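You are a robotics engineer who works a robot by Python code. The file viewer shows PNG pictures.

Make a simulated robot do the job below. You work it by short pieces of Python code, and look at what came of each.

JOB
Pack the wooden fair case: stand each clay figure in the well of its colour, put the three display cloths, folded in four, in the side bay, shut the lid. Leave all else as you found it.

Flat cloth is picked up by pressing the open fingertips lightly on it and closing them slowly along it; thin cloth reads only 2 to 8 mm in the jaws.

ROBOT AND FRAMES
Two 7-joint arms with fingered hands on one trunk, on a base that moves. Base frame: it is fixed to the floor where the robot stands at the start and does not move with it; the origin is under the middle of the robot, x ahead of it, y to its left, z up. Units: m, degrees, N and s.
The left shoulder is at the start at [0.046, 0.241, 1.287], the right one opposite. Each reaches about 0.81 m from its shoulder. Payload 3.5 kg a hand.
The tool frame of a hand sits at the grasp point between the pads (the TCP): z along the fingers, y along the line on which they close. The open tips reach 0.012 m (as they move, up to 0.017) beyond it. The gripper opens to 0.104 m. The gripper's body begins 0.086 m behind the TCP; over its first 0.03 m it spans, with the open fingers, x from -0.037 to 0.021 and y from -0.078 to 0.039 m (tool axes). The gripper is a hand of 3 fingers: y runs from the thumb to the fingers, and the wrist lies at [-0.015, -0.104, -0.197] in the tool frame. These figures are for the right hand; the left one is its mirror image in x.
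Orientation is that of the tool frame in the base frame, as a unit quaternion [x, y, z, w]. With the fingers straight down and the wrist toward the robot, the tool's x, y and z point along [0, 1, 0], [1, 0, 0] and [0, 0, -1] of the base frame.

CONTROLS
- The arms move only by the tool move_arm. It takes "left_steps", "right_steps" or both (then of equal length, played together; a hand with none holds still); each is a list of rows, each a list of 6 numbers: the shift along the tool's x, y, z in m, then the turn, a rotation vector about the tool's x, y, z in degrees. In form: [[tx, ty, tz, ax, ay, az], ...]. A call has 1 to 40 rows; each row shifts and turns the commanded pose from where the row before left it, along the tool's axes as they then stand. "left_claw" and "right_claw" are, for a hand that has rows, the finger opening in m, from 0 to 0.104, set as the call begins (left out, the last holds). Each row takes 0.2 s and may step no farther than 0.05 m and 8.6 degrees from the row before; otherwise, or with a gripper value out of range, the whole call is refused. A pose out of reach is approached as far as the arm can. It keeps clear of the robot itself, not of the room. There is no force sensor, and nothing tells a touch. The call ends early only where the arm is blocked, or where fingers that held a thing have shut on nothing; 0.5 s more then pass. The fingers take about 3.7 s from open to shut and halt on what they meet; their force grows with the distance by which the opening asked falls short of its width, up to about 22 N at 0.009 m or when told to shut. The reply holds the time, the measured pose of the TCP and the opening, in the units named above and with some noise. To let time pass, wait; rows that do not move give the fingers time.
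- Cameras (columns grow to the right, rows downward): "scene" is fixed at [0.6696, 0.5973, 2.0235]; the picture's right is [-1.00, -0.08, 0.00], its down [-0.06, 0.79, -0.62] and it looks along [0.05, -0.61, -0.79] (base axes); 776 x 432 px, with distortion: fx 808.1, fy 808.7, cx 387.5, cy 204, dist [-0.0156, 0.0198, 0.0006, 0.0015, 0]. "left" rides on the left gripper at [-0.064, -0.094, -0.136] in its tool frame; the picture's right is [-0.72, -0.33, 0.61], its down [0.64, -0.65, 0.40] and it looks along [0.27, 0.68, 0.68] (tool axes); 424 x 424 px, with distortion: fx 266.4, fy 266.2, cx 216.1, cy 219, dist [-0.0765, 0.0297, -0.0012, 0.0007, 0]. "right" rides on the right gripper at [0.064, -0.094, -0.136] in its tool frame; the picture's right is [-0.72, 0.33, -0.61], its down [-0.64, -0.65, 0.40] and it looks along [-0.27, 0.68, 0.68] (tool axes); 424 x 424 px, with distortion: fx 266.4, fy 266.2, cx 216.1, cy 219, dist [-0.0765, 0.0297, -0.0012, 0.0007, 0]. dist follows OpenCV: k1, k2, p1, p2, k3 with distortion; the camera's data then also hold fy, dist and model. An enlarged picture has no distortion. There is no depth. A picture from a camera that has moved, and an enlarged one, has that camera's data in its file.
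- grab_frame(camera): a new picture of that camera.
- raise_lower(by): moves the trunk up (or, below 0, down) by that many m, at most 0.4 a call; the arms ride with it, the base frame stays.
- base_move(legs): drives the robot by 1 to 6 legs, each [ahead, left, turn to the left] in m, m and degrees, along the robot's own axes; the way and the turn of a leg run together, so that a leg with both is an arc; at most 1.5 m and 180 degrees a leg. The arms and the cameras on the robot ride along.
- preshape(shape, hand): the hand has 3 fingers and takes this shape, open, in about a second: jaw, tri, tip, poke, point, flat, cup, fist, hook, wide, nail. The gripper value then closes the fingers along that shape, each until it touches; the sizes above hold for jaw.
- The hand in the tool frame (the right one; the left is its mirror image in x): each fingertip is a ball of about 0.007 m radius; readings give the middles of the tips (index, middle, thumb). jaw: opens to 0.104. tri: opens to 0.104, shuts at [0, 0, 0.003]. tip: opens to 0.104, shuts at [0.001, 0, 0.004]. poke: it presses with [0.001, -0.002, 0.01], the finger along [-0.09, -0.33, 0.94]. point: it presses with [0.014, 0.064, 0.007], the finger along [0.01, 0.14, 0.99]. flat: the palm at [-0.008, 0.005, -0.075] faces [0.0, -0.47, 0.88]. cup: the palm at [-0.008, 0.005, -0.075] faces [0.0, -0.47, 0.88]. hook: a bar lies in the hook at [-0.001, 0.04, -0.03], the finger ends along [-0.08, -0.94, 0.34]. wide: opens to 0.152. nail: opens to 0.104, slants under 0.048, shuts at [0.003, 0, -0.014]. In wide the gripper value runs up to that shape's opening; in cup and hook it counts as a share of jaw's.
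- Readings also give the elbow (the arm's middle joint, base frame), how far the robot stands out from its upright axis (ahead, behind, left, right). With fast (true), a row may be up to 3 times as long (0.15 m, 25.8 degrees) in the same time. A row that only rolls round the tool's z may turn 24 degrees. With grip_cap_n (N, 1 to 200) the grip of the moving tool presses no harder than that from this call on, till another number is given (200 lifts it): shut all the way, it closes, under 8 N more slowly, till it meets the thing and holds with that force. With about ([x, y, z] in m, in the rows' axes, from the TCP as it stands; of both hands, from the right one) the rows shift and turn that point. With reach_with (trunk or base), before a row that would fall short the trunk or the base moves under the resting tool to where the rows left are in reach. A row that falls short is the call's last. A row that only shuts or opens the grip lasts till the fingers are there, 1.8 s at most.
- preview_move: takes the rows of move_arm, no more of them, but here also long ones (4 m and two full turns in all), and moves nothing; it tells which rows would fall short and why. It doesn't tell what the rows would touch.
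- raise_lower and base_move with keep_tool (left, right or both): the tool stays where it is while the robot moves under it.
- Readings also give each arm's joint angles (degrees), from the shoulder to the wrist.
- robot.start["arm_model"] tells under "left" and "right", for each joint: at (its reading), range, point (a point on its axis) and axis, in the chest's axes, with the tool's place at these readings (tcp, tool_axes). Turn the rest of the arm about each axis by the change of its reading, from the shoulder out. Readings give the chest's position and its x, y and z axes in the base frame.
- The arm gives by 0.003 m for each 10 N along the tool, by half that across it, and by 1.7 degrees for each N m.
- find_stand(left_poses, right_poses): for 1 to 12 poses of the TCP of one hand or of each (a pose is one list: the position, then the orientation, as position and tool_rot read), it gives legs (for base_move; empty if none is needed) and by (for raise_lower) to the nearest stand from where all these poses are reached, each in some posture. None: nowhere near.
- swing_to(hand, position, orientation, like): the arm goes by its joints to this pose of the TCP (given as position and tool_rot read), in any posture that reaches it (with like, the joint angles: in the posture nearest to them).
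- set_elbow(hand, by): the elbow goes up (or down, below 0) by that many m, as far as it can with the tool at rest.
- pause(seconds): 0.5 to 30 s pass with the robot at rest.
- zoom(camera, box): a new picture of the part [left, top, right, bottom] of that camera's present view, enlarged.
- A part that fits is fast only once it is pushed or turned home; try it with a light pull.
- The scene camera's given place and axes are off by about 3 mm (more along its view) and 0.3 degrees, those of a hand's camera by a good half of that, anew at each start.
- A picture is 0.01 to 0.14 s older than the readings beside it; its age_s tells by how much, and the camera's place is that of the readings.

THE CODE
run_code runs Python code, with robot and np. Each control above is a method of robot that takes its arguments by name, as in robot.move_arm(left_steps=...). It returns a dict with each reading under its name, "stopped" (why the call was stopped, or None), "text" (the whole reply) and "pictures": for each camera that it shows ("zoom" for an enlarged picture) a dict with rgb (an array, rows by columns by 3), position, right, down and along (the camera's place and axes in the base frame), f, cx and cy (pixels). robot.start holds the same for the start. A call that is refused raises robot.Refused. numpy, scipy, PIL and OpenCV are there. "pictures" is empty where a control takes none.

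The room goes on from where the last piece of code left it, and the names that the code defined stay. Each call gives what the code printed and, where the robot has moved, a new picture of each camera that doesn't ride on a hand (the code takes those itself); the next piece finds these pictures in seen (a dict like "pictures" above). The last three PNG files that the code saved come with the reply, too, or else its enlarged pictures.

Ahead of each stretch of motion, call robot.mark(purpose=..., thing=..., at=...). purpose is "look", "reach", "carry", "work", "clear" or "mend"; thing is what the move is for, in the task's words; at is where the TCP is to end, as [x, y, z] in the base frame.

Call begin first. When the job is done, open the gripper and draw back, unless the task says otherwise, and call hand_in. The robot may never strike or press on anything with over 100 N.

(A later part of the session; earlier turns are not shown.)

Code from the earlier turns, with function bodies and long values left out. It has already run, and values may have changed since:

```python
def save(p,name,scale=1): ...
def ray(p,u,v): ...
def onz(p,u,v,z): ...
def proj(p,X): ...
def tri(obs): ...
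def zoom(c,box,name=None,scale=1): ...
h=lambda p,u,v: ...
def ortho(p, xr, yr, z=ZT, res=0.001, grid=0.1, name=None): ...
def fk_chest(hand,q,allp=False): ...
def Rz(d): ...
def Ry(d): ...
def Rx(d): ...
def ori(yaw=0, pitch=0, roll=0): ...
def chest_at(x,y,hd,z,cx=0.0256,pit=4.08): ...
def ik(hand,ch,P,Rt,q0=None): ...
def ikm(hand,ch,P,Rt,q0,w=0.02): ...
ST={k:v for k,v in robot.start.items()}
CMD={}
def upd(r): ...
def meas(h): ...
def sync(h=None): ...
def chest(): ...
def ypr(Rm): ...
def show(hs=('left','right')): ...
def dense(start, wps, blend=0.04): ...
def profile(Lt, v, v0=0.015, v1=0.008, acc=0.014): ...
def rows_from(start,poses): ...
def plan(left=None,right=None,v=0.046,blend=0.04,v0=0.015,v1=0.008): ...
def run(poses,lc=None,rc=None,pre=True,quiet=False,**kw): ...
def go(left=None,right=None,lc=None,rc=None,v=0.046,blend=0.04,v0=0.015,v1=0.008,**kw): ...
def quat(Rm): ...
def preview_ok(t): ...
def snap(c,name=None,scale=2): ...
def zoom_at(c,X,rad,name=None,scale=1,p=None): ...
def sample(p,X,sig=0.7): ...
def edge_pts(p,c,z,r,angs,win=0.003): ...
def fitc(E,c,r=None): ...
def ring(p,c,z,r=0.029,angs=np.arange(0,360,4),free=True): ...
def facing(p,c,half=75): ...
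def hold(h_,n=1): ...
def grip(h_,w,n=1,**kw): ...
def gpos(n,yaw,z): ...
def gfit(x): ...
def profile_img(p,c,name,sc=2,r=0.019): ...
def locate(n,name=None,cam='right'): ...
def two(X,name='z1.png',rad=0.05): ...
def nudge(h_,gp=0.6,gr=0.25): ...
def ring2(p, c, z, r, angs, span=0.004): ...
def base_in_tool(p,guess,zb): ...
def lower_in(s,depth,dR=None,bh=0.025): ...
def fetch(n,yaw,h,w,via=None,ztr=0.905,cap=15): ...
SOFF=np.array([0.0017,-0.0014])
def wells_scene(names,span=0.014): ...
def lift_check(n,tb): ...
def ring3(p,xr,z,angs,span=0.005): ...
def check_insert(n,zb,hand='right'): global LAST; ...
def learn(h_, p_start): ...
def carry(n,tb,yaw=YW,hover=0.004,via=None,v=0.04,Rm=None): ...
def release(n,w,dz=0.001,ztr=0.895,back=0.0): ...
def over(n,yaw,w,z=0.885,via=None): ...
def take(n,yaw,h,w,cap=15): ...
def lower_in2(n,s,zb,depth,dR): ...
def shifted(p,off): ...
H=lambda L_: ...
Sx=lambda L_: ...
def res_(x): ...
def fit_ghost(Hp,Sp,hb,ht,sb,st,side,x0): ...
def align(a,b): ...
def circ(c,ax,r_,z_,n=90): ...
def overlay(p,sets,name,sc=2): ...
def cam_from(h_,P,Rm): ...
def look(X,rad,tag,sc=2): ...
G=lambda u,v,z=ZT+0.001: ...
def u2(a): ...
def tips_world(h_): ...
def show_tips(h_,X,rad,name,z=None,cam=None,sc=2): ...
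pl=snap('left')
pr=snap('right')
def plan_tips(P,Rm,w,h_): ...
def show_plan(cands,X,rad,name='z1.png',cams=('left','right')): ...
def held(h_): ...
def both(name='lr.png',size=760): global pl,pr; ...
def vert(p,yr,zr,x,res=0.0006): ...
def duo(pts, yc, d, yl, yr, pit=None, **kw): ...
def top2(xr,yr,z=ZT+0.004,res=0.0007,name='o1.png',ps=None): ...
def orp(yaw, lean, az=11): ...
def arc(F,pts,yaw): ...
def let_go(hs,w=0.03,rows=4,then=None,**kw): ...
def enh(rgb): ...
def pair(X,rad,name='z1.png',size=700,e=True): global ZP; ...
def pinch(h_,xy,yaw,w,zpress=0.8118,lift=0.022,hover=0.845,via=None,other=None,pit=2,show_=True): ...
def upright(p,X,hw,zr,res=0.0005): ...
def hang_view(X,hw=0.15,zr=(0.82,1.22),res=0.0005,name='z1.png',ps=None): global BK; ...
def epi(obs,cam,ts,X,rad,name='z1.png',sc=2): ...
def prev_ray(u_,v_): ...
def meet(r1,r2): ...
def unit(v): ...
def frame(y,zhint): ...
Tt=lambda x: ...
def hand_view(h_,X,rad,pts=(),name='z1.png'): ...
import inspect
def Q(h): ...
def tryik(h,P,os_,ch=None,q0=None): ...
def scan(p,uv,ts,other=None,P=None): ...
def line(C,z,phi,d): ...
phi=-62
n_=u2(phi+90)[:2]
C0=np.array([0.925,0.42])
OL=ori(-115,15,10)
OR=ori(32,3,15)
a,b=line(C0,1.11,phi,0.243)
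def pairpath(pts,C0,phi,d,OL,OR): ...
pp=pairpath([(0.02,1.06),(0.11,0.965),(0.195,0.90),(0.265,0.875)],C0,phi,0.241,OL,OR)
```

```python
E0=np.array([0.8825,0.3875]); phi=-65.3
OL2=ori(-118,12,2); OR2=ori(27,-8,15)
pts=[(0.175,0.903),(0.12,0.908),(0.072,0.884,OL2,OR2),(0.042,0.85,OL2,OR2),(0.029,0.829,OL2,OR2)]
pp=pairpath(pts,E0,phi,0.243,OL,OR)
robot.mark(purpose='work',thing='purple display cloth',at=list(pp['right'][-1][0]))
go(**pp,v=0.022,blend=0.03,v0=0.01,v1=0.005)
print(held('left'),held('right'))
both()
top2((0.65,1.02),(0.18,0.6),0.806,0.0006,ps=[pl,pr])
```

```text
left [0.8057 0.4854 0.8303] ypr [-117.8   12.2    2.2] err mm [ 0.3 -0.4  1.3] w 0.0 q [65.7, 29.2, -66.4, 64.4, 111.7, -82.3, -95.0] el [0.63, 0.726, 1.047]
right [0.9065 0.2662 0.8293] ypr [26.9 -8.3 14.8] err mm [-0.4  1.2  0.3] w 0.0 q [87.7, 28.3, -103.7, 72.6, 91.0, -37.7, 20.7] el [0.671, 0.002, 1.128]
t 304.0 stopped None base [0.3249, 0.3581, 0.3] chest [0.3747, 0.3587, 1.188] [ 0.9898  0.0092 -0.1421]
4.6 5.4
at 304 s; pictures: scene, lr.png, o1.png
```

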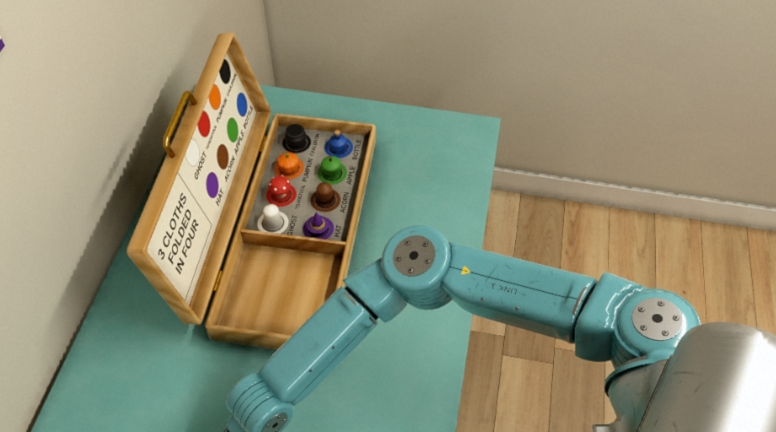

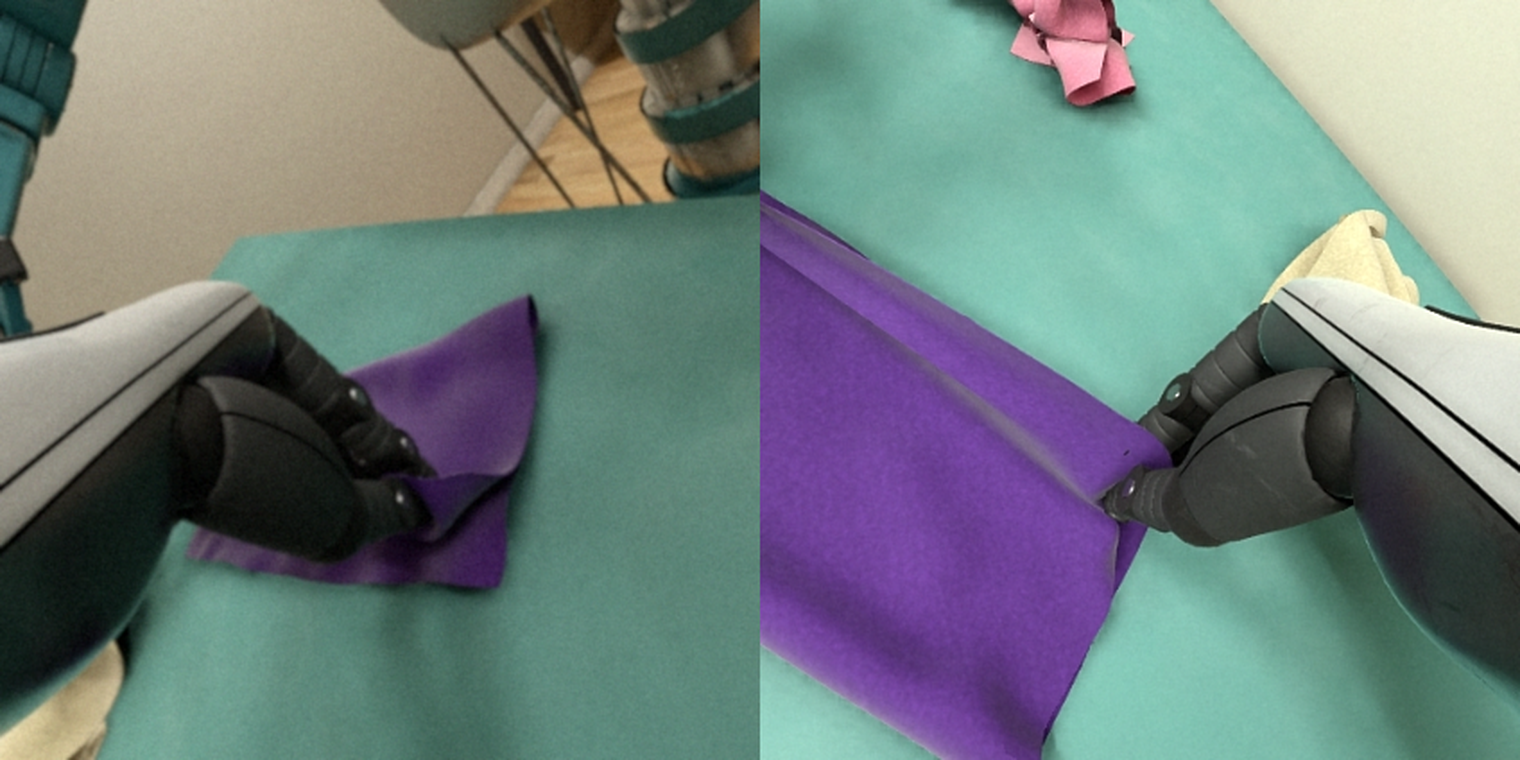

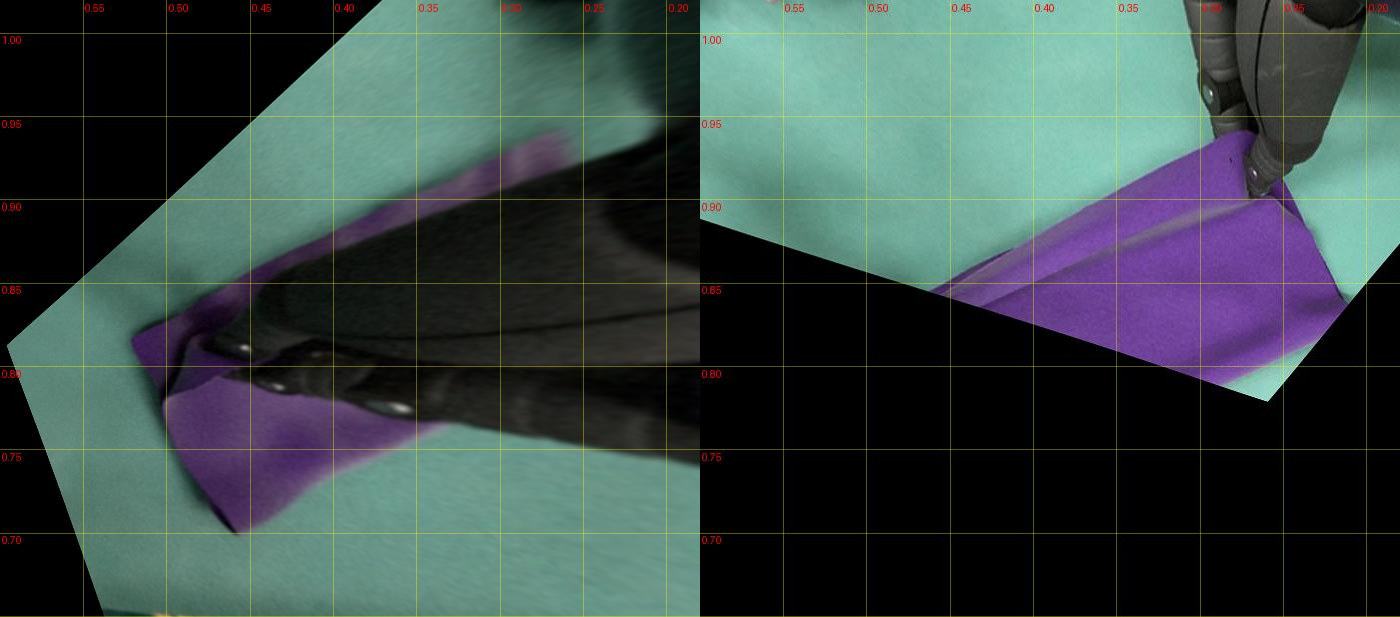

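```python
pL=CMD['left'][0]; pR=CMD['right'][0]; n_=u2(phi+90); e_=u2(phi)
robot.mark(purpose='clear',thing='purple display cloth',at=list(pR+[0.02,0,0.06]))
v3=lambda xy,z=0: np.r_[xy,z]
let_go(['left','right'],0.045,4,then=dict(
  left=[(pL+v3(0.022*u2(55),0.002),None),(pL+v3(0.03*u2(70),0.05),None)],
  right=[(pR+v3(0.02*u2(10),0.002),None),(pR+v3(0.028*u2(-10),0.05),None)],v=0.018,blend=0.01))
both()
top2((0.65,1.02),(0.18,0.6),0.806,0.0006,ps=[pl,pr])
```

```text
left [0.8154 0.5144 0.8786] ypr [-117.8   11.9    2. ] err mm [-0.2  0.4 -0.4] w 0.0433 q [69.4, 32.8, -63.5, 66.5, 113.2, -88.1, -92.4] el [0.632, 0.743, 1.068]
right [0.9346 0.2603 0.879 ] ypr [26.7 -8.3 14.8] err mm [0.1 0.2 0. ] w 0.0443 q [90.8, 27.2, -98.6, 67.3, 96.1, -45.1, 14.5] el [0.676, 0.009, 1.145]
t 307.1 stopped None base [0.3249, 0.3581, 0.3] chest [0.3748, 0.3587, 1.188] [ 0.9898  0.0093 -0.1422]
at 307 s; pictures: scene, lr.png, o1.png
```

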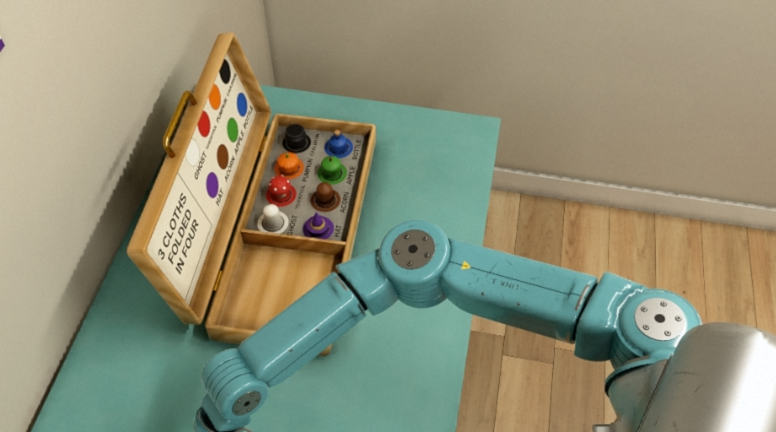

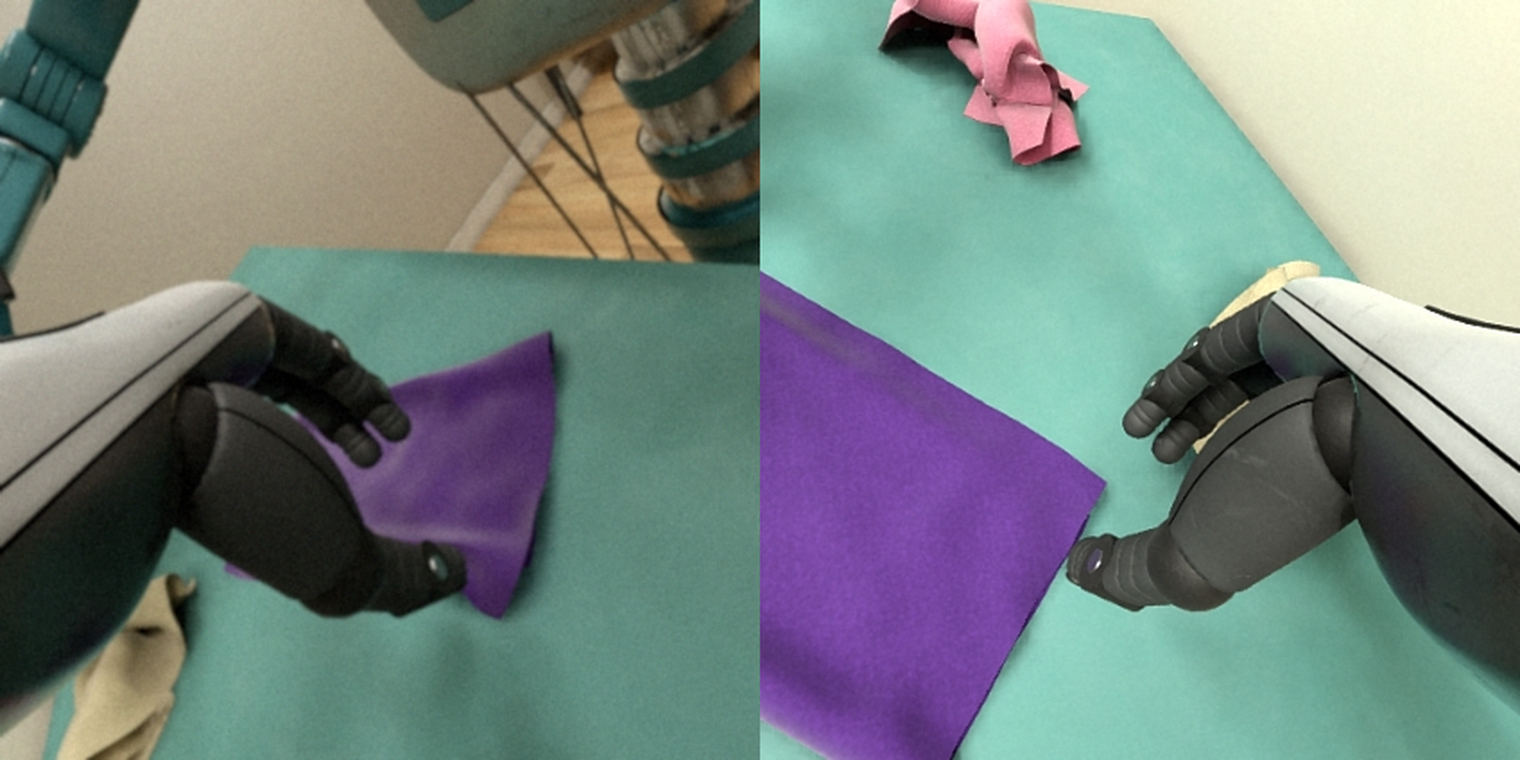

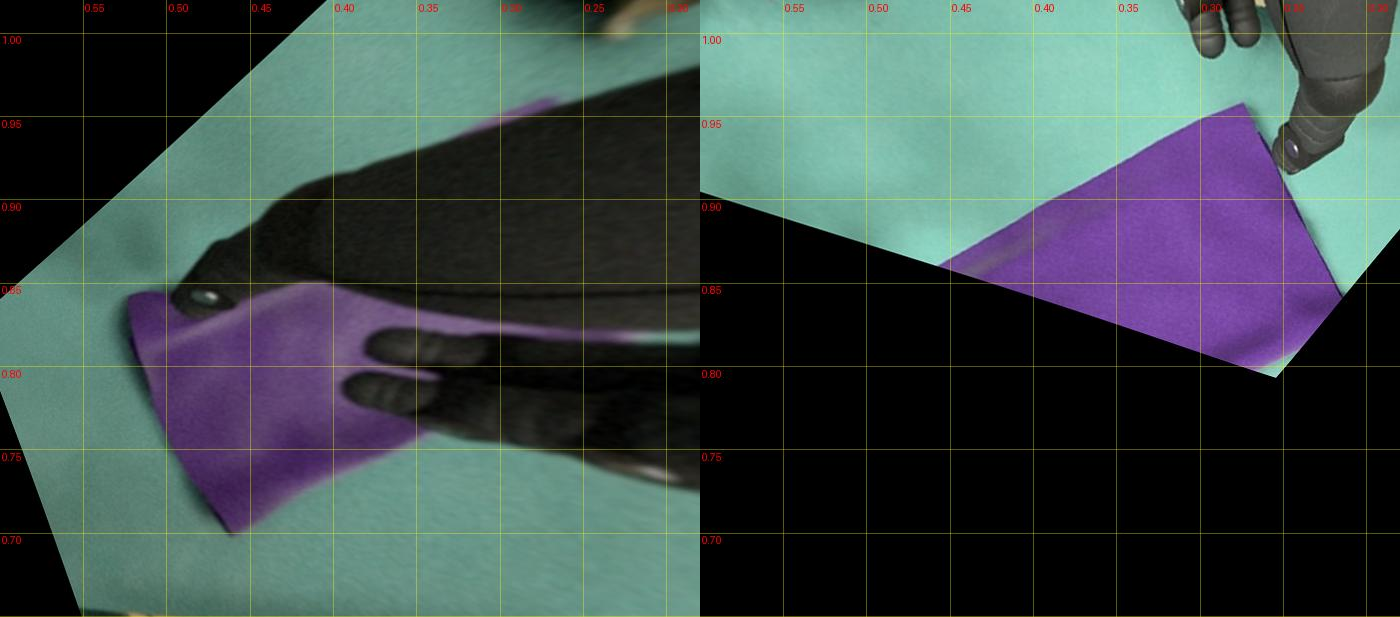

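```python
PA=np.array([0.857,0.3795]); PB=np.array([0.783,0.3425])
tryik('left',np.r_[PA,0.812],[(-65,2,0)]); tryik('right',np.r_[PB,0.812],[(113,2,0),(105,2,0)])
robot.mark(purpose='reach',thing='purple display cloth',at=list(np.r_[PA,0.812]))
go(left=[([0.835,0.45,0.885],ori(-88,6,0)),(np.r_[PA,0.85],ori(-65,2))],
   right=[([0.85,0.275,0.885],ori(72,-2,6)),(np.r_[PB,0.85],ori(112,2))],lc=0.056,rc=0.056,v=0.04,v1=0.012)
both()
top2((0.65,1.02),(0.18,0.6),0.806,0.0006,ps=[pl,pr])
```

```text
l [0.857 0.38  0.812] (-65, 2, 0) [ 56.  19. -59.  80.  62. -58. -21.] e 0.0 m 42 el [0.62 0.68 1.  ]
r [0.783 0.342 0.812] (113, 2, 0) [ 75.  21. -88.  75. 108. -60. -71.] e 0.0 m 44 el [0.67 0.04 1.07]
r [0.783 0.342 0.812] (105, 2, 0) [ 76.  24. -90.  80. 105. -54. -61.] e 0.0 m 47 el [0.66 0.02 1.08]
left [0.8571 0.3793 0.8503] ypr [-64.8   1.8  -0.2] err mm [ 0.1 -0.2  0.3] w 0.0546 q [71.5, 24.9, -77.1, 84.5, 72.9, -50.4, -10.7] el [0.649, 0.704, 1.063]
right [0.783  0.3427 0.8501] ypr [111.8   1.8   0.1] err mm [0.  0.2 0.1] w 0.0541 q [81.0, 23.5, -90.8, 80.3, 111.2, -59.7, -65.9] el [0.673, 0.0269, 1.0991]
t 310.8 stopped None base [0.3249, 0.3581, 0.3] chest [0.3749, 0.3587, 1.1878] [ 0.9898  0.0093 -0.1424]
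at 311 s; pictures: scene, lr.png, o1.png
```

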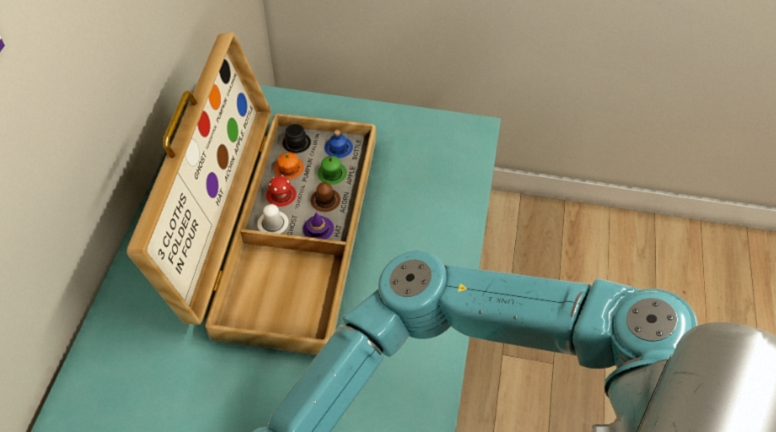

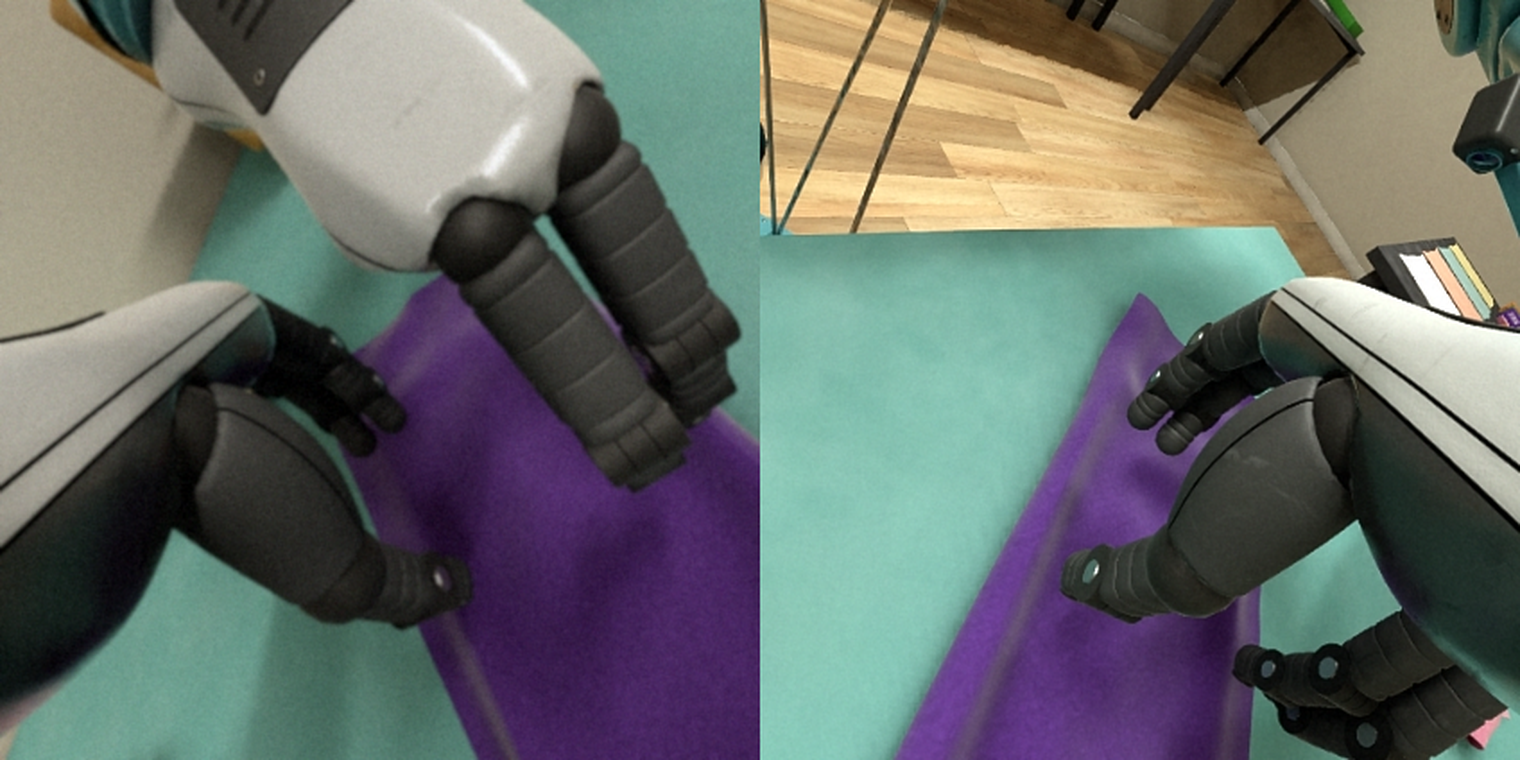

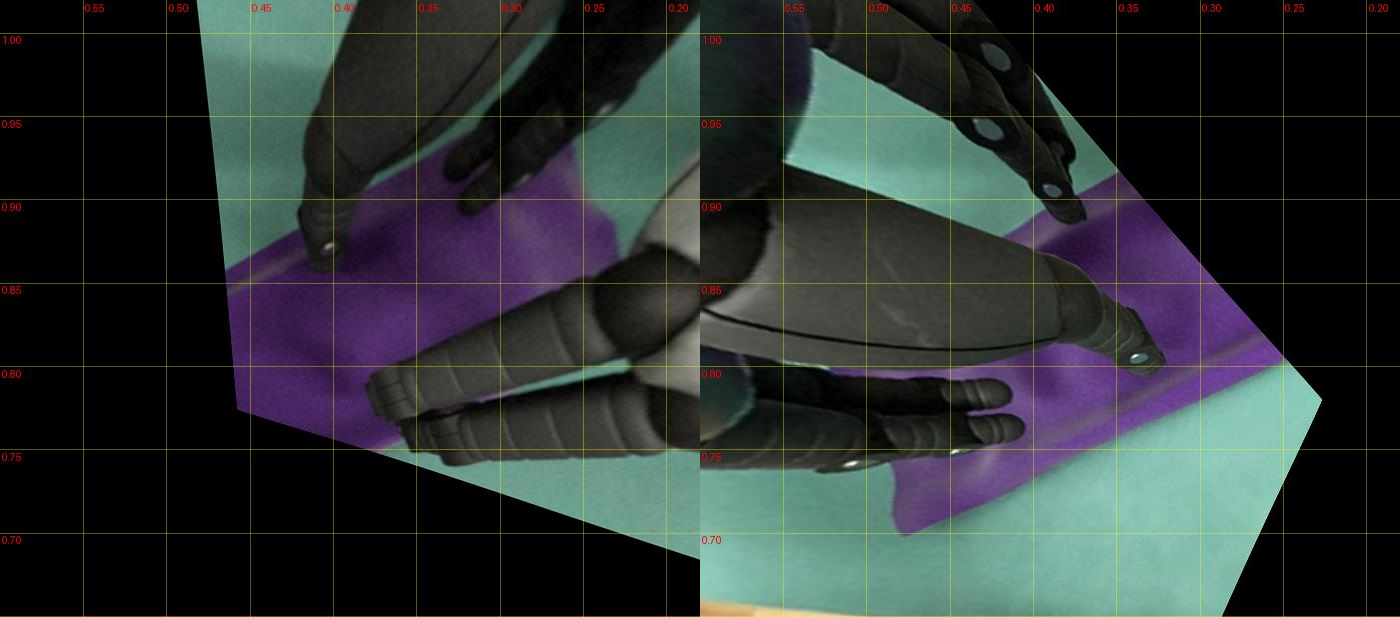

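```python
nudge('left',0.8,0.1); nudge('right',0.8,0.1)
go(left=[(np.r_[PA,0.8122],ori(-65,2))],right=[(np.r_[PB,0.8122],ori(112,2))],v=0.014,v1=0.004)
run(dict(left=hold('left'),right=hold('right')),lc=0.0,rc=0.0,pre=False,grip_cap_n=22)
if max(ST['left_gripper_width'],ST['right_gripper_width'])>0.012: run(dict(left=hold('left'),right=hold('right')),lc=0.0,rc=0.0,pre=False)
print(held('left'),held('right'))
robot.mark(purpose='work',thing='purple display cloth',at=list(np.r_[PA,0.85]))
go(left=[(np.r_[PA,0.85],None)],right=[(np.r_[PB,0.85],None)],v=0.009,v0=0.004)
print(held('left'),held('right'),ST['left_fingertips'],ST['right_fingertips'])
both()
```

```text
left [0.8564 0.3799 0.8137] ypr [-64.8   1.8  -0.2] err mm [-0.6  0.4  1.5] w 0.055 q [68.0, 23.6, -77.8, 80.4, 71.9, -46.9, -14.0] el [0.643, 0.697, 1.046]
right [0.783  0.3429 0.8136] ypr [111.7   1.8   0.1] err mm [0.  0.4 1.4] w 0.0542 q [76.8, 21.8, -90.8, 75.8, 109.8, -58.3, -69.7] el [0.668, 0.036, 1.079]
t 311.8 stopped None base [0.3249, 0.3581, 0.3] chest [0.3742, 0.3586, 1.188] [ 0.9899  0.0093 -0.1417]
left [0.8563 0.3796 0.8143] ypr [-64.8   1.9  -0.1] err mm [-0.7  0.1  2.1] w 0.0 q [68.0, 23.6, -77.8, 80.6, 71.9, -46.8, -13.9] el [0.643, 0.697, 1.045]
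right [0.7829 0.3435 0.8144] ypr [111.7   1.9  -0. ] err mm [-0.1  1.   2.2] w 0.0 q [76.9, 21.8, -90.8, 75.9, 109.8, -58.2, -69.7] el [0.668, 0.036, 1.079]
t 314.8 stopped None base [0.3249, 0.3581, 0.3] chest [0.3741, 0.3587, 1.1878] [ 0.9899  0.0092 -0.1417]
13.9 13.1
left [0.8563 0.3805 0.8492] ypr [-64.7   1.8  -0.2] err mm [-0.7  1.  -0.8] w 0.0 q [70.8, 25.1, -76.3, 84.8, 72.3, -50.8, -10.8] el [0.648, 0.704, 1.06]
right [0.7832 0.3429 0.8498] ypr [111.7   1.8   0.1] err mm [ 0.2  0.4 -0.2] w 0.0 q [81.1, 23.5, -90.9, 80.3, 111.3, -59.6, -65.9] el [0.673, 0.027, 1.1]
t 316.3 stopped None base [0.3249, 0.3581, 0.3] chest [0.3749, 0.3587, 1.1875] [ 0.9897  0.0093 -0.1427]
14.2 13.1 [[-0.0059, 0.0029, 0.0042], [0.0075, 0.0039, 0.0038], [-0.0007, -0.0108, 0.0041]] [[0.0059, 0.002, 0.0044], [-0.0113, 0.0024, 0.0039], [-0.0009, -0.0109, 0.004]]
at 316 s; pictures: scene, lr.png
```

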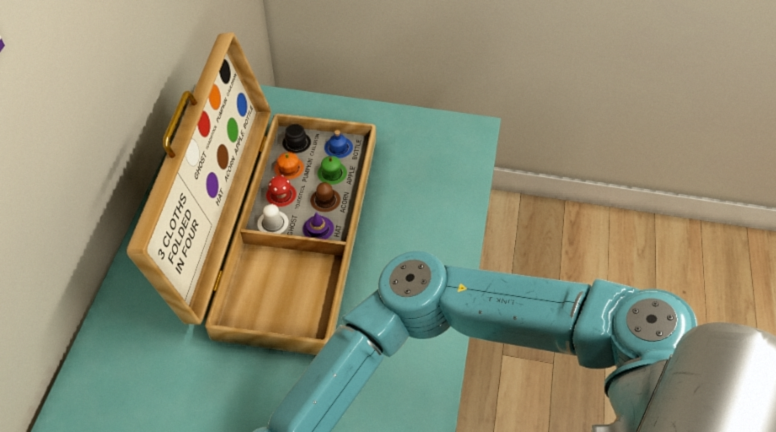

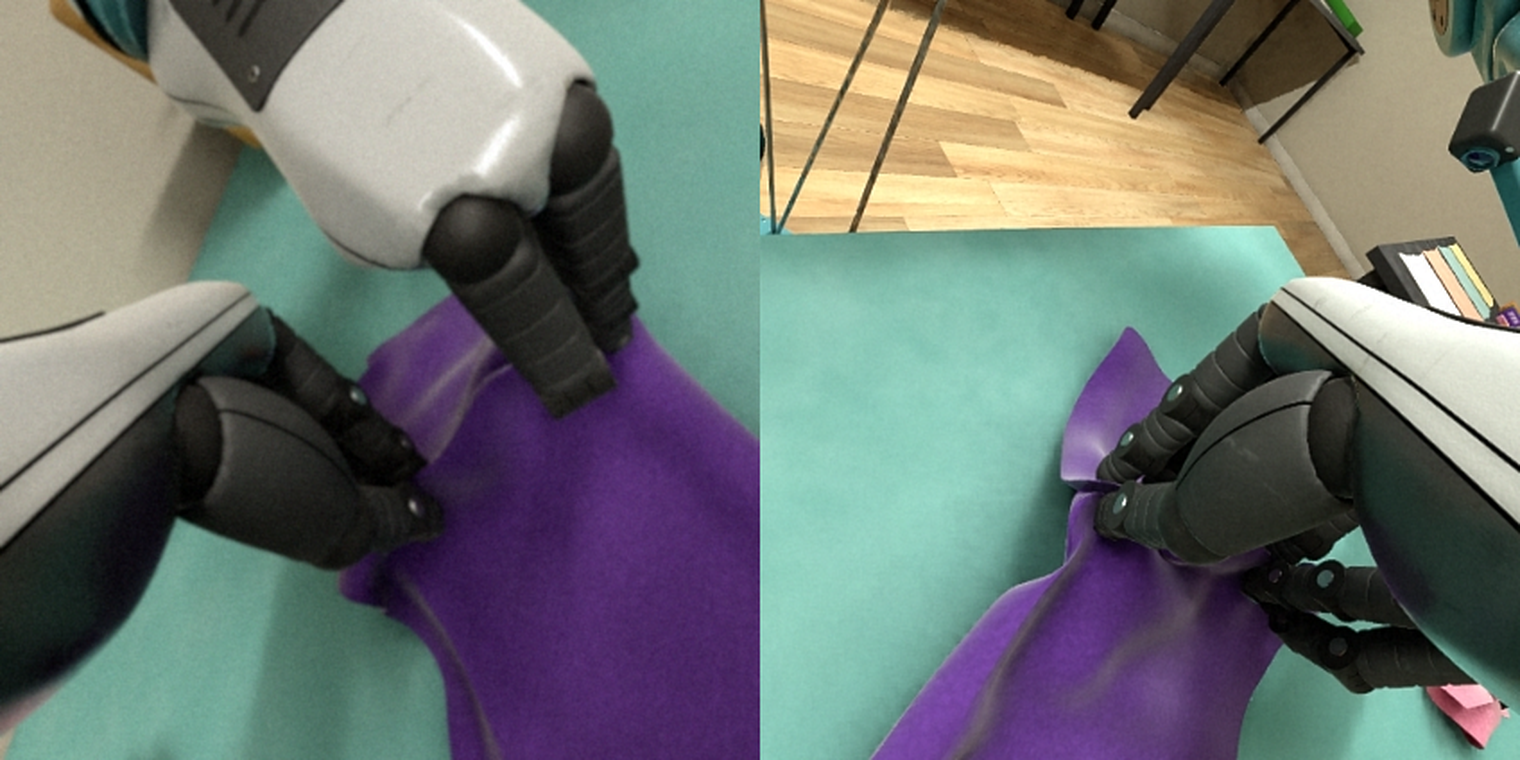

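```python
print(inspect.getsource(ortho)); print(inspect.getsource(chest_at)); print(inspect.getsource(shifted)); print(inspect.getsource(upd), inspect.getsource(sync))
pz=zoom('scene',[170,200,400,380],'z1.png',1)
ortho(shifted(pz,SOFF),(0.78,1.08),(-0.3,0.02),z=0.85,res=0.0004,grid=0.02,name='o1.png')
ortho(shifted(pz,SOFF),(0.78,1.08),(-0.3,0.02),z=0.805,res=0.0004,grid=0.02,name='o2.png')
```

```text
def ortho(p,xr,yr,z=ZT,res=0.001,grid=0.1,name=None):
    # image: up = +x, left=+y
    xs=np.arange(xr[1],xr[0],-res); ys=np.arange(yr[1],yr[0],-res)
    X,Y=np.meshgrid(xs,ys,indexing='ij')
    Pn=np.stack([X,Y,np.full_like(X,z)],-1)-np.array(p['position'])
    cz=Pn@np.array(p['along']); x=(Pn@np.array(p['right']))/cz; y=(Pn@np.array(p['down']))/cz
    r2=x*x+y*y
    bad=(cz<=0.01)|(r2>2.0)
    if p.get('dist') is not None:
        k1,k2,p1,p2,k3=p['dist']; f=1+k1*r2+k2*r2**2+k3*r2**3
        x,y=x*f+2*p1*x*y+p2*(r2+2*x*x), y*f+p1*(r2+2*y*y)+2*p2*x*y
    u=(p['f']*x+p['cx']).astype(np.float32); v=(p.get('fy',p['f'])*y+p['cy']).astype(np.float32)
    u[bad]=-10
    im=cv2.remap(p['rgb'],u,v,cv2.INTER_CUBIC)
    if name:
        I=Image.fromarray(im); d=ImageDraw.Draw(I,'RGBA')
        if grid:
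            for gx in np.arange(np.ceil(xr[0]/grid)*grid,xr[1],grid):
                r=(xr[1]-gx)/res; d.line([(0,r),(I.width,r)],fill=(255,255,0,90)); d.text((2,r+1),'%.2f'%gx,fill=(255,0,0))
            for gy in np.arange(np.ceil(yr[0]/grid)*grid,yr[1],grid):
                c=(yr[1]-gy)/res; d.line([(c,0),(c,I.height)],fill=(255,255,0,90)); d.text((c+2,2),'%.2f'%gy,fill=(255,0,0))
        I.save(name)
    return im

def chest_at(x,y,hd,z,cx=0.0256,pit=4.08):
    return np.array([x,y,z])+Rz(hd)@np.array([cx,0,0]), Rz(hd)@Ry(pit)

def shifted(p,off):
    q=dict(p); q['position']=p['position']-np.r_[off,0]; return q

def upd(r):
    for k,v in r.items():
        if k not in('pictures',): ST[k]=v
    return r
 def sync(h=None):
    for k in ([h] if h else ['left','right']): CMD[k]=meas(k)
at 316 s; pictures: z1.png, o1.png, o2.png
```

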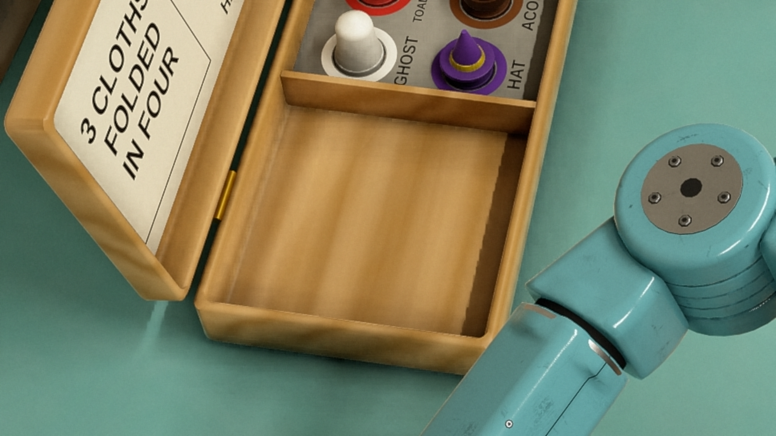

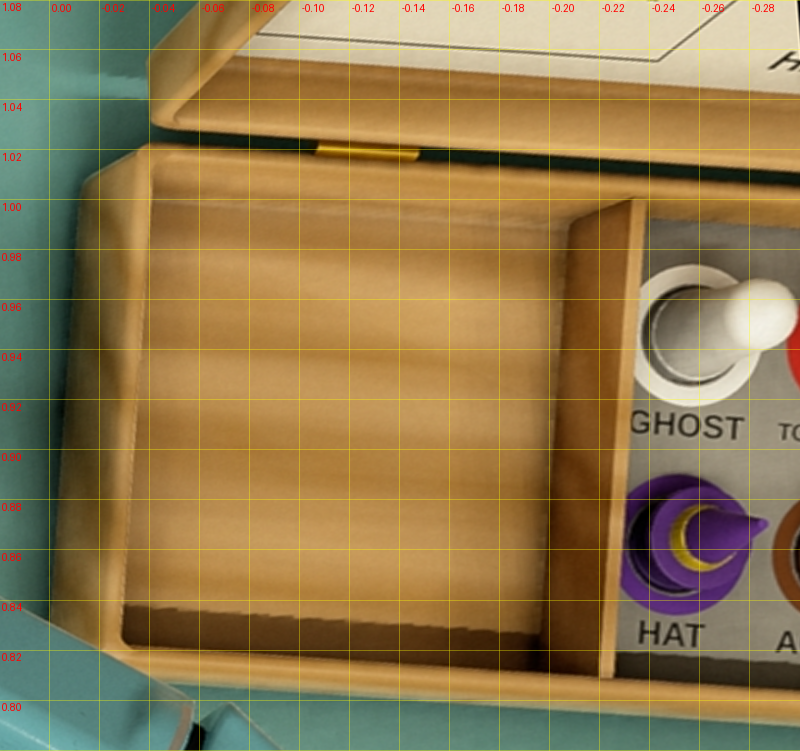

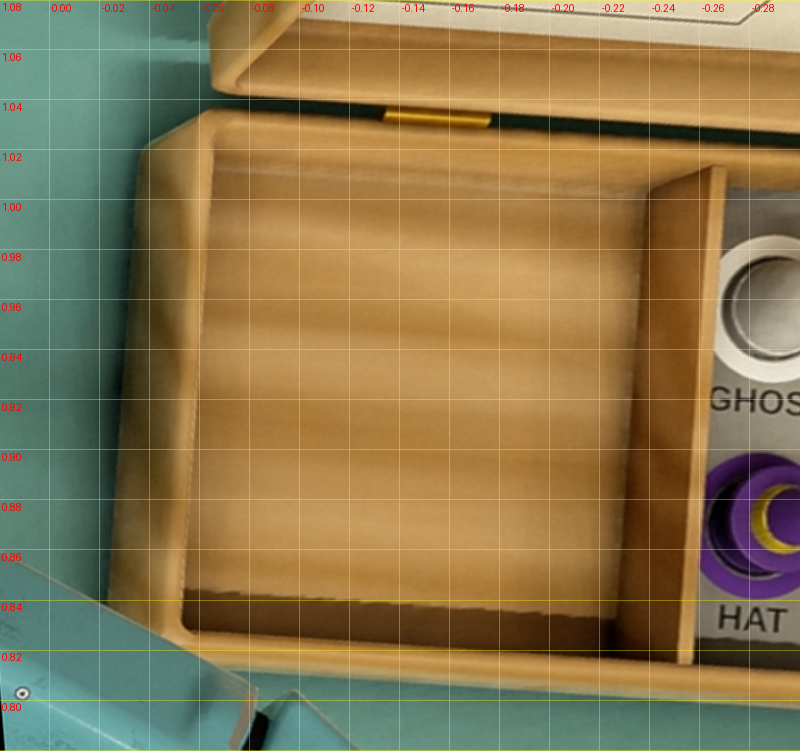

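```python
BAY=np.array([0.911,-0.134]); BYAW=-4.0
def face(C,z,az,d=0.083,yo=(-91.6,85.4),pit=(2,2),roll=(0,0)):
    # left far, right near; az = direction from right to left hand
    e=u2(az); C=np.array(C,float)[:2]
    return (np.r_[C+e*d/2,z],ori(az+yo[0],pit[0],roll[0])),(np.r_[C-e*d/2,z],ori(az+yo[1],pit[1],roll[1]))
for B in [(0.37,-0.04,0),(0.37,-0.08,0),(0.36,-0.02,-8),(0.35,0.0,-12)]:
    ch=chest_at(*B,1.188,0.05,8.2); print(B)
    for C,z in [((0.906,-0.06),0.96),((0.898,-0.19),0.83)]:
        l,r=face(C,z,BYAW); tryik('left',l[0],[l[1]],ch); tryik('right',r[0],[r[1]],ch)
```

```text
(0.37, -0.04, 0)
l [ 0.947 -0.063  0.96 ] [-95.6   2.    0. ] [ 85.   4. -63.  46.  95. -78. -60.] e 0.0 m 27 el [0.74 0.19 1.13]
r [ 0.865 -0.057  0.96 ] [81.4  2.   0. ] [ 94.  30. -90.  94. 100. -51. -23.] e 0.0 m 50 el [ 0.71 -0.41  1.17]
l [ 0.939 -0.193  0.83 ] [-95.6   2.    0. ] [ 80. -22. -91.  12. 120. -55. -77.] e 0.0251 m 1 el [0.7  0.06 1.1 ]
r [ 0.857 -0.187  0.83 ] [81.4  2.   0. ] [ 78.  46. -92.  92. 105. -44. -50.] e 0.0 m 52 el [ 0.66 -0.48  1.11]
(0.37, -0.08, 0)
l [ 0.947 -0.063  0.96 ] [-95.6   2.    0. ] [ 83.  10. -63.  52.  97. -79. -60.] e 0.0 m 33 el [0.73 0.19 1.12]
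r [ 0.865 -0.057  0.96 ] [81.4  2.   0. ] [ 94.  23. -91.  90.  98. -50. -19.] e 0.0 m 46 el [ 0.73 -0.41  1.17]
l [ 0.939 -0.193  0.83 ] [-95.6   2.    0. ] [ 80. -19. -84.  11. 114. -60. -80.] e 0.0129 m 4 el [0.7  0.04 1.1 ]
r [ 0.857 -0.187  0.83 ] [81.4  2.   0. ] [ 79.  41. -93.  92. 101. -42. -43.] e 0.0 m 52 el [ 0.67 -0.5   1.1 ]
(0.36, -0.02, -8)
l [ 0.947 -0.063  0.96 ] [-95.6   2.    0. ] [ 83.  15. -63.  57.  95. -75. -53.] e 0.0 m 38 el [0.76 0.22 1.12]
r [ 0.865 -0.057  0.96 ] [81.4  2.   0. ] [ 94.  19. -90.  81. 107. -54. -34.] e 0.0 m 42 el [ 0.68 -0.38  1.16]
l [ 0.939 -0.193  0.83 ] [-95.6   2.    0. ] [ 81. -16. -87.  11. 117. -56. -75.] e 0.0143 m 7 el [0.71 0.06 1.1 ]
r [ 0.857 -0.187  0.83 ] [81.4  2.   0. ] [ 79.  33. -90.  78. 110. -51. -59.] e 0.0 m 54 el [ 0.63 -0.44  1.1 ]
(0.35, 0.0, -12)
l [ 0.947 -0.063  0.96 ] [-95.6   2.    0. ] [ 82.  18. -63.  58.  95. -74. -51.] e 0.0 m 41 el [0.76 0.23 1.12]
r [ 0.865 -0.057  0.96 ] [81.4  2.   0. ] [ 94.  13. -89.  72. 111. -58. -42.] e 0.0 m 36 el [ 0.65 -0.35  1.16]
l [ 0.939 -0.193  0.83 ] [-95.6   2.    0. ] [ 81. -14. -86.  11. 118. -55. -74.] e 0.0153 m 9 el [0.72 0.07 1.1 ]
r [ 0.857 -0.187  0.83 ] [81.4  2.   0. ] [ 79.  26. -89.  67. 113. -56. -66.] e 0.0 m 49 el [ 0.61 -0.41  1.09]
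at 316 s; pictures: none, as the robot has not moved
```

```python
print(ST['stands out'])
for B in [(0.37,-0.16,0),(0.37,-0.11,-8),(0.365,-0.08,-12),(0.36,-0.12,-10)]:
    ch=chest_at(*B,1.188,0.05,8.2); print(B)
    for C,z in [((0.906,-0.03),0.97),((0.898,-0.19),0.83)]:
        l,r=face(C,z,BYAW,pit=(6,2)); tryik('left',l[0],[l[1]],ch); tryik('right',r[0],[r[1]],ch)
```

```text
[0.57, 0.24, 0.41, 0.4]
(0.37, -0.16, 0)
l [ 0.947 -0.033  0.97 ] [-95.6   6.    0. ] [ 80.  25. -57.  58. 103. -85. -68.] e 0.0 m 30 el [0.71 0.19 1.11]
r [ 0.865 -0.027  0.97 ] [81.4  2.   0. ] [ 97.   4. -92.  74.  99. -49. -15.] e 0.0 m 27 el [ 0.74 -0.39  1.18]
l [ 0.939 -0.193  0.83 ] [-95.6   6.    0. ] [ 75.  -1. -71.  32. 104. -66. -78.] e 0.0 m 22 el [0.72 0.05 1.08]
r [ 0.857 -0.187  0.83 ] [81.4  2.   0. ] [ 80.  29. -94.  88.  93. -41. -30.] e 0.0 m 52 el [ 0.7  -0.52  1.1 ]
(0.37, -0.11, -8)
l [ 0.947 -0.033  0.97 ] [-95.6   6.    0. ] [ 77.  35. -58.  72. 103. -79. -58.] e 0.0 m 36 el [0.74 0.23 1.11]
r [ 0.865 -0.027  0.97 ] [81.4  2.   0. ] [ 96.   0. -91.  70. 103. -52. -25.] e 0.0 m 23 el [ 0.71 -0.37  1.17]
l [ 0.939 -0.193  0.83 ] [-95.6   6.    0. ] [ 70.   8. -64.  47.  94. -63. -65.] e 0.0 m 31 el [0.74 0.1  1.05]
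r [ 0.857 -0.187  0.83 ] [81.4  2.   0. ] [ 80.  24. -94.  80. 102. -45. -45.] e 0.0 m 47 el [ 0.66 -0.49  1.1 ]
(0.365, -0.08, -12)
l [ 0.947 -0.033  0.97 ] [-95.6   6.    0. ] [ 76.  38. -58.  75. 103. -76. -54.] e 0.0 m 39 el [0.75 0.25 1.1 ]
r [ 0.865 -0.027  0.97 ] [81.4  2.   0. ] [ 96.  -2. -90.  67. 107. -54. -32.] e 0.0 m 21 el [ 0.68 -0.36  1.17]
l [ 0.939 -0.193  0.83 ] [-95.6   6.    0. ] [ 70.   9. -63.  48.  93. -61. -62.] e 0.0 m 32 el [0.75 0.11 1.05]
r [ 0.857 -0.187  0.83 ] [81.4  2.   0. ] [ 80.  20. -92.  73. 107. -49. -53.] e 0.0 m 43 el [ 0.64 -0.46  1.09]
(0.36, -0.12, -10)
l [ 0.947 -0.033  0.97 ] [-95.6   6.    0. ] [ 77.  38. -56.  71. 104. -80. -59.] e 0.0 m 35 el [0.74 0.23 1.11]
r [ 0.865 -0.027  0.97 ] [81.4  2.   0. ] [ 95.  -6. -90.  61. 106. -54. -30.] e 0.0 m 17 el [ 0.69 -0.36  1.17]
l [ 0.939 -0.193  0.83 ] [-95.6   6.    0. ] [ 70.  12. -63.  48.  94. -63. -65.] e 0.0 m 35 el [0.74 0.09 1.05]
r [ 0.857 -0.187  0.83 ] [81.4  2.   0. ] [ 80.  18. -93.  73. 105. -47. -48.] e 0.0 m 41 el [ 0.65 -0.48  1.09]
at 316 s; pictures: none, as the robot has not moved
```

```python
def leg_to(x,y,hd):
    bx,by,bh=ST['robot x, y, heading']; th=hd-bh
    d=Rz(-(bh+th/2))@np.array([x-bx,y-by,0]); s=np.sinc(np.radians(th/2)/np.pi)
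    return [float(d[0]/s),float(d[1]/s),float(th)]
def rel_now(P,B):
    bx,by,bh=ST['robot x, y, heading']
    return (Rz(bh-B[2])@np.r_[np.array(P)[:2]-B[:2],0])[:2]+[bx,by]
Bbay=np.array([0.365,-0.09,-10.0])
Cn=rel_now([0.906,-0.075],Bbay); print(Cn,leg_to(*Bbay))
l1,r1=face([0.823,0.37],0.91,24); l2,r2=face(Cn,0.957,6.3,pit=(4,2))
robot.mark(purpose='carry',thing='purple display cloth',at=[0.94,-0.19,0.83])
go(left=[l1,l2],right=[r1,r2],v=0.022,v0=0.008)
print(held('left'),held('right'))
both()
```

```text
[0.8545 0.4696] [0.07794703317321494, -0.44370242733208126, -10.3]
left [0.8954 0.4741 0.9566] ypr [-85.2   4.1  -0.3] err mm [-0.3 -0.  -0.4] w 0.0 q [80.5, 29.2, -64.9, 69.0, 102.0, -73.3, -53.2] el [0.658, 0.726, 1.112]
right [0.8138 0.4656 0.9567] ypr [91.6  1.7  0.2] err mm [ 0.5  0.6 -0.3] w 0.0 q [94.4, 7.6, -90.9, 74.4, 105.5, -53.0, -30.8] el [0.699, 0.11, 1.164]
t 318.8 stopped None base [0.3249, 0.3581, 0.3] chest [0.375, 0.3586, 1.1872] [ 0.9897  0.0092 -0.1429]
13.4 12.9
at 319 s; pictures: scene, lr.png
```

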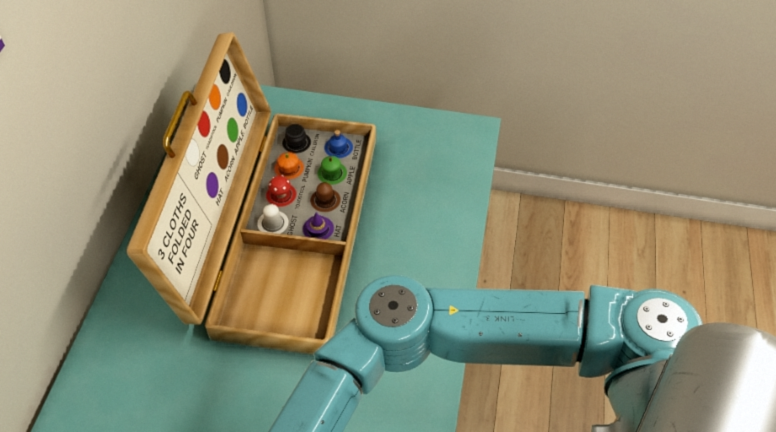

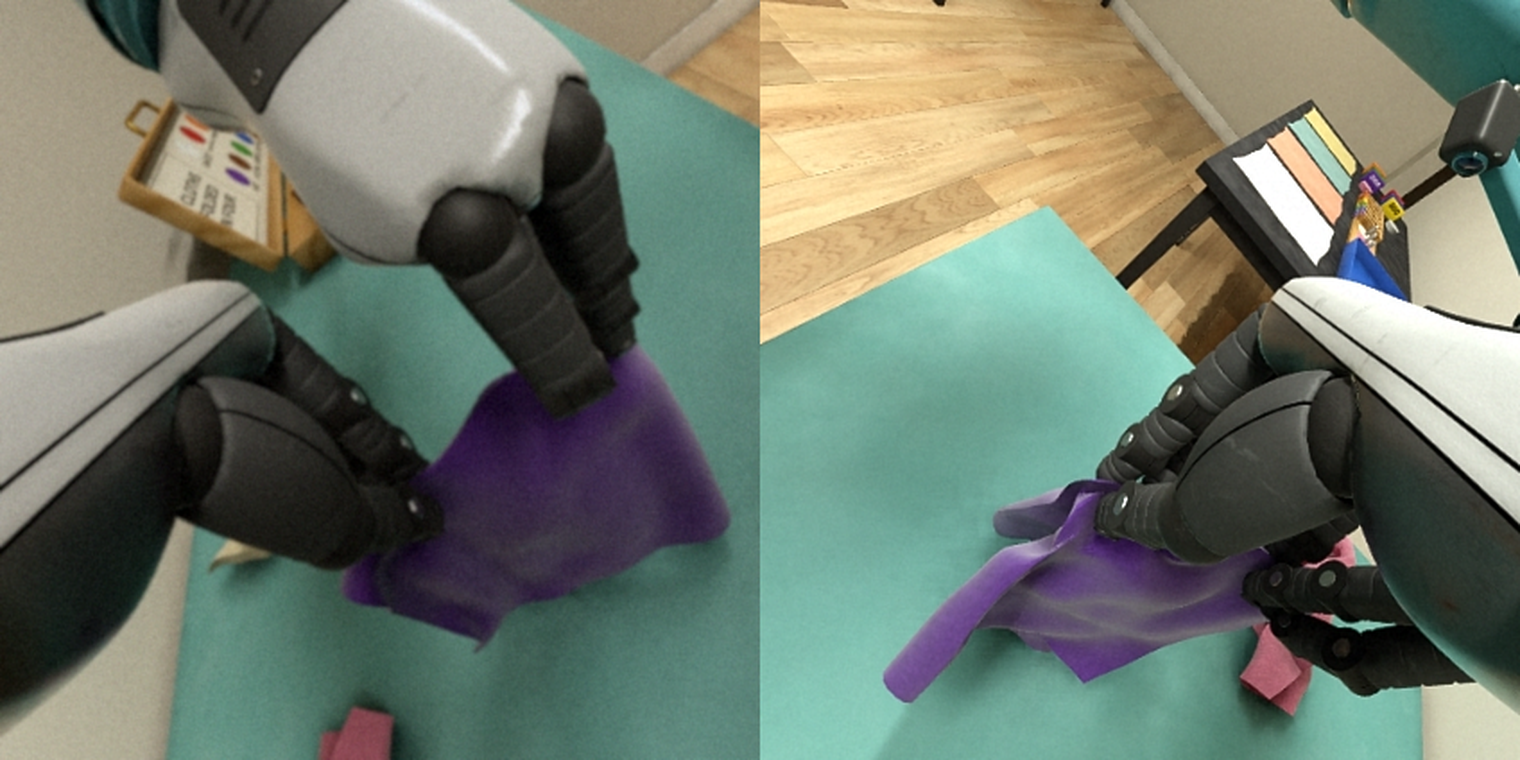

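```python
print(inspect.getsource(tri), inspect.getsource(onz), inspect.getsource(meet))
k=424/760
print(meet(ray(pl,722*k,527*k),ray(pr,238*k,522*k)))
for z in (0.82,0.83,0.84,0.85): print(z,onz(pr,140*k,695*k,z),onz(pr,327*k,682*k,z),onz(pl,477*k,652*k,z),onz(pl,722*k,527*k,z))
```

```text
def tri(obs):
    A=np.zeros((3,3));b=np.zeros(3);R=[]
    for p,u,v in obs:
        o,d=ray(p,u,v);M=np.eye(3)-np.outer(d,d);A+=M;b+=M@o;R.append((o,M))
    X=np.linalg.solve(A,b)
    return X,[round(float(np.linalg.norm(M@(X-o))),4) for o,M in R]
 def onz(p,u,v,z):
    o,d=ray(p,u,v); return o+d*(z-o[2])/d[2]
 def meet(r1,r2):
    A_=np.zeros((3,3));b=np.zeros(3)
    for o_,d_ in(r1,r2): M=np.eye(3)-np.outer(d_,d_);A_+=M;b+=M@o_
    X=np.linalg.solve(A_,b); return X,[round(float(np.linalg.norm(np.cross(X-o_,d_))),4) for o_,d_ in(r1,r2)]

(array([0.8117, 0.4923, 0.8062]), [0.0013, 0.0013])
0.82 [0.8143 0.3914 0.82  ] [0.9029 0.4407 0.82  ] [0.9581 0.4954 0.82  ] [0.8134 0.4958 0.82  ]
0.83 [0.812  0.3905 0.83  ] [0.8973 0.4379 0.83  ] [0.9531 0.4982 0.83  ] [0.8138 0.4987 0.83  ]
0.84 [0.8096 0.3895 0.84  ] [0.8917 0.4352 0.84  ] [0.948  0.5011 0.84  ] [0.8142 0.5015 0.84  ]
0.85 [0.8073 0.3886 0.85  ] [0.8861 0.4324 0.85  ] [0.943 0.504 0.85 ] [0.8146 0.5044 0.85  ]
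at 319 s; pictures: none, as the robot has not moved
```

```python
Bbay=np.array([0.36,-0.085,-10.0])
r=upd(robot.base_move(legs=[leg_to(*Bbay)])); sync(); show()
print(held('left'),held('right'))
both()
zoom('scene',[150,190,430,400],'z1.png',1);
```

```text
left [ 0.9412 -0.0684  0.9565] ypr [-96.1   4.   -0.2] err mm [0. 0. 0.] w 0.0 q [80.6, 29.3, -65.0, 69.1, 101.9, -73.3, -53.1] el [0.756, 0.224, 1.112]
right [ 0.8591 -0.0613  0.9567] ypr [80.7  1.7  0.1] err mm [0. 0. 0.] w 0.0 q [94.4, 7.6, -90.9, 74.5, 105.5, -52.9, -30.8] el [0.68, -0.39, 1.164]
t 322.7 stopped None base [0.3581, -0.0773, -10.4] chest [0.4083, -0.0834, 1.1872] [ 0.9737 -0.1779 -0.1427]
13.4 12.9
at 323 s; pictures: scene, lr.png, z1.png
```

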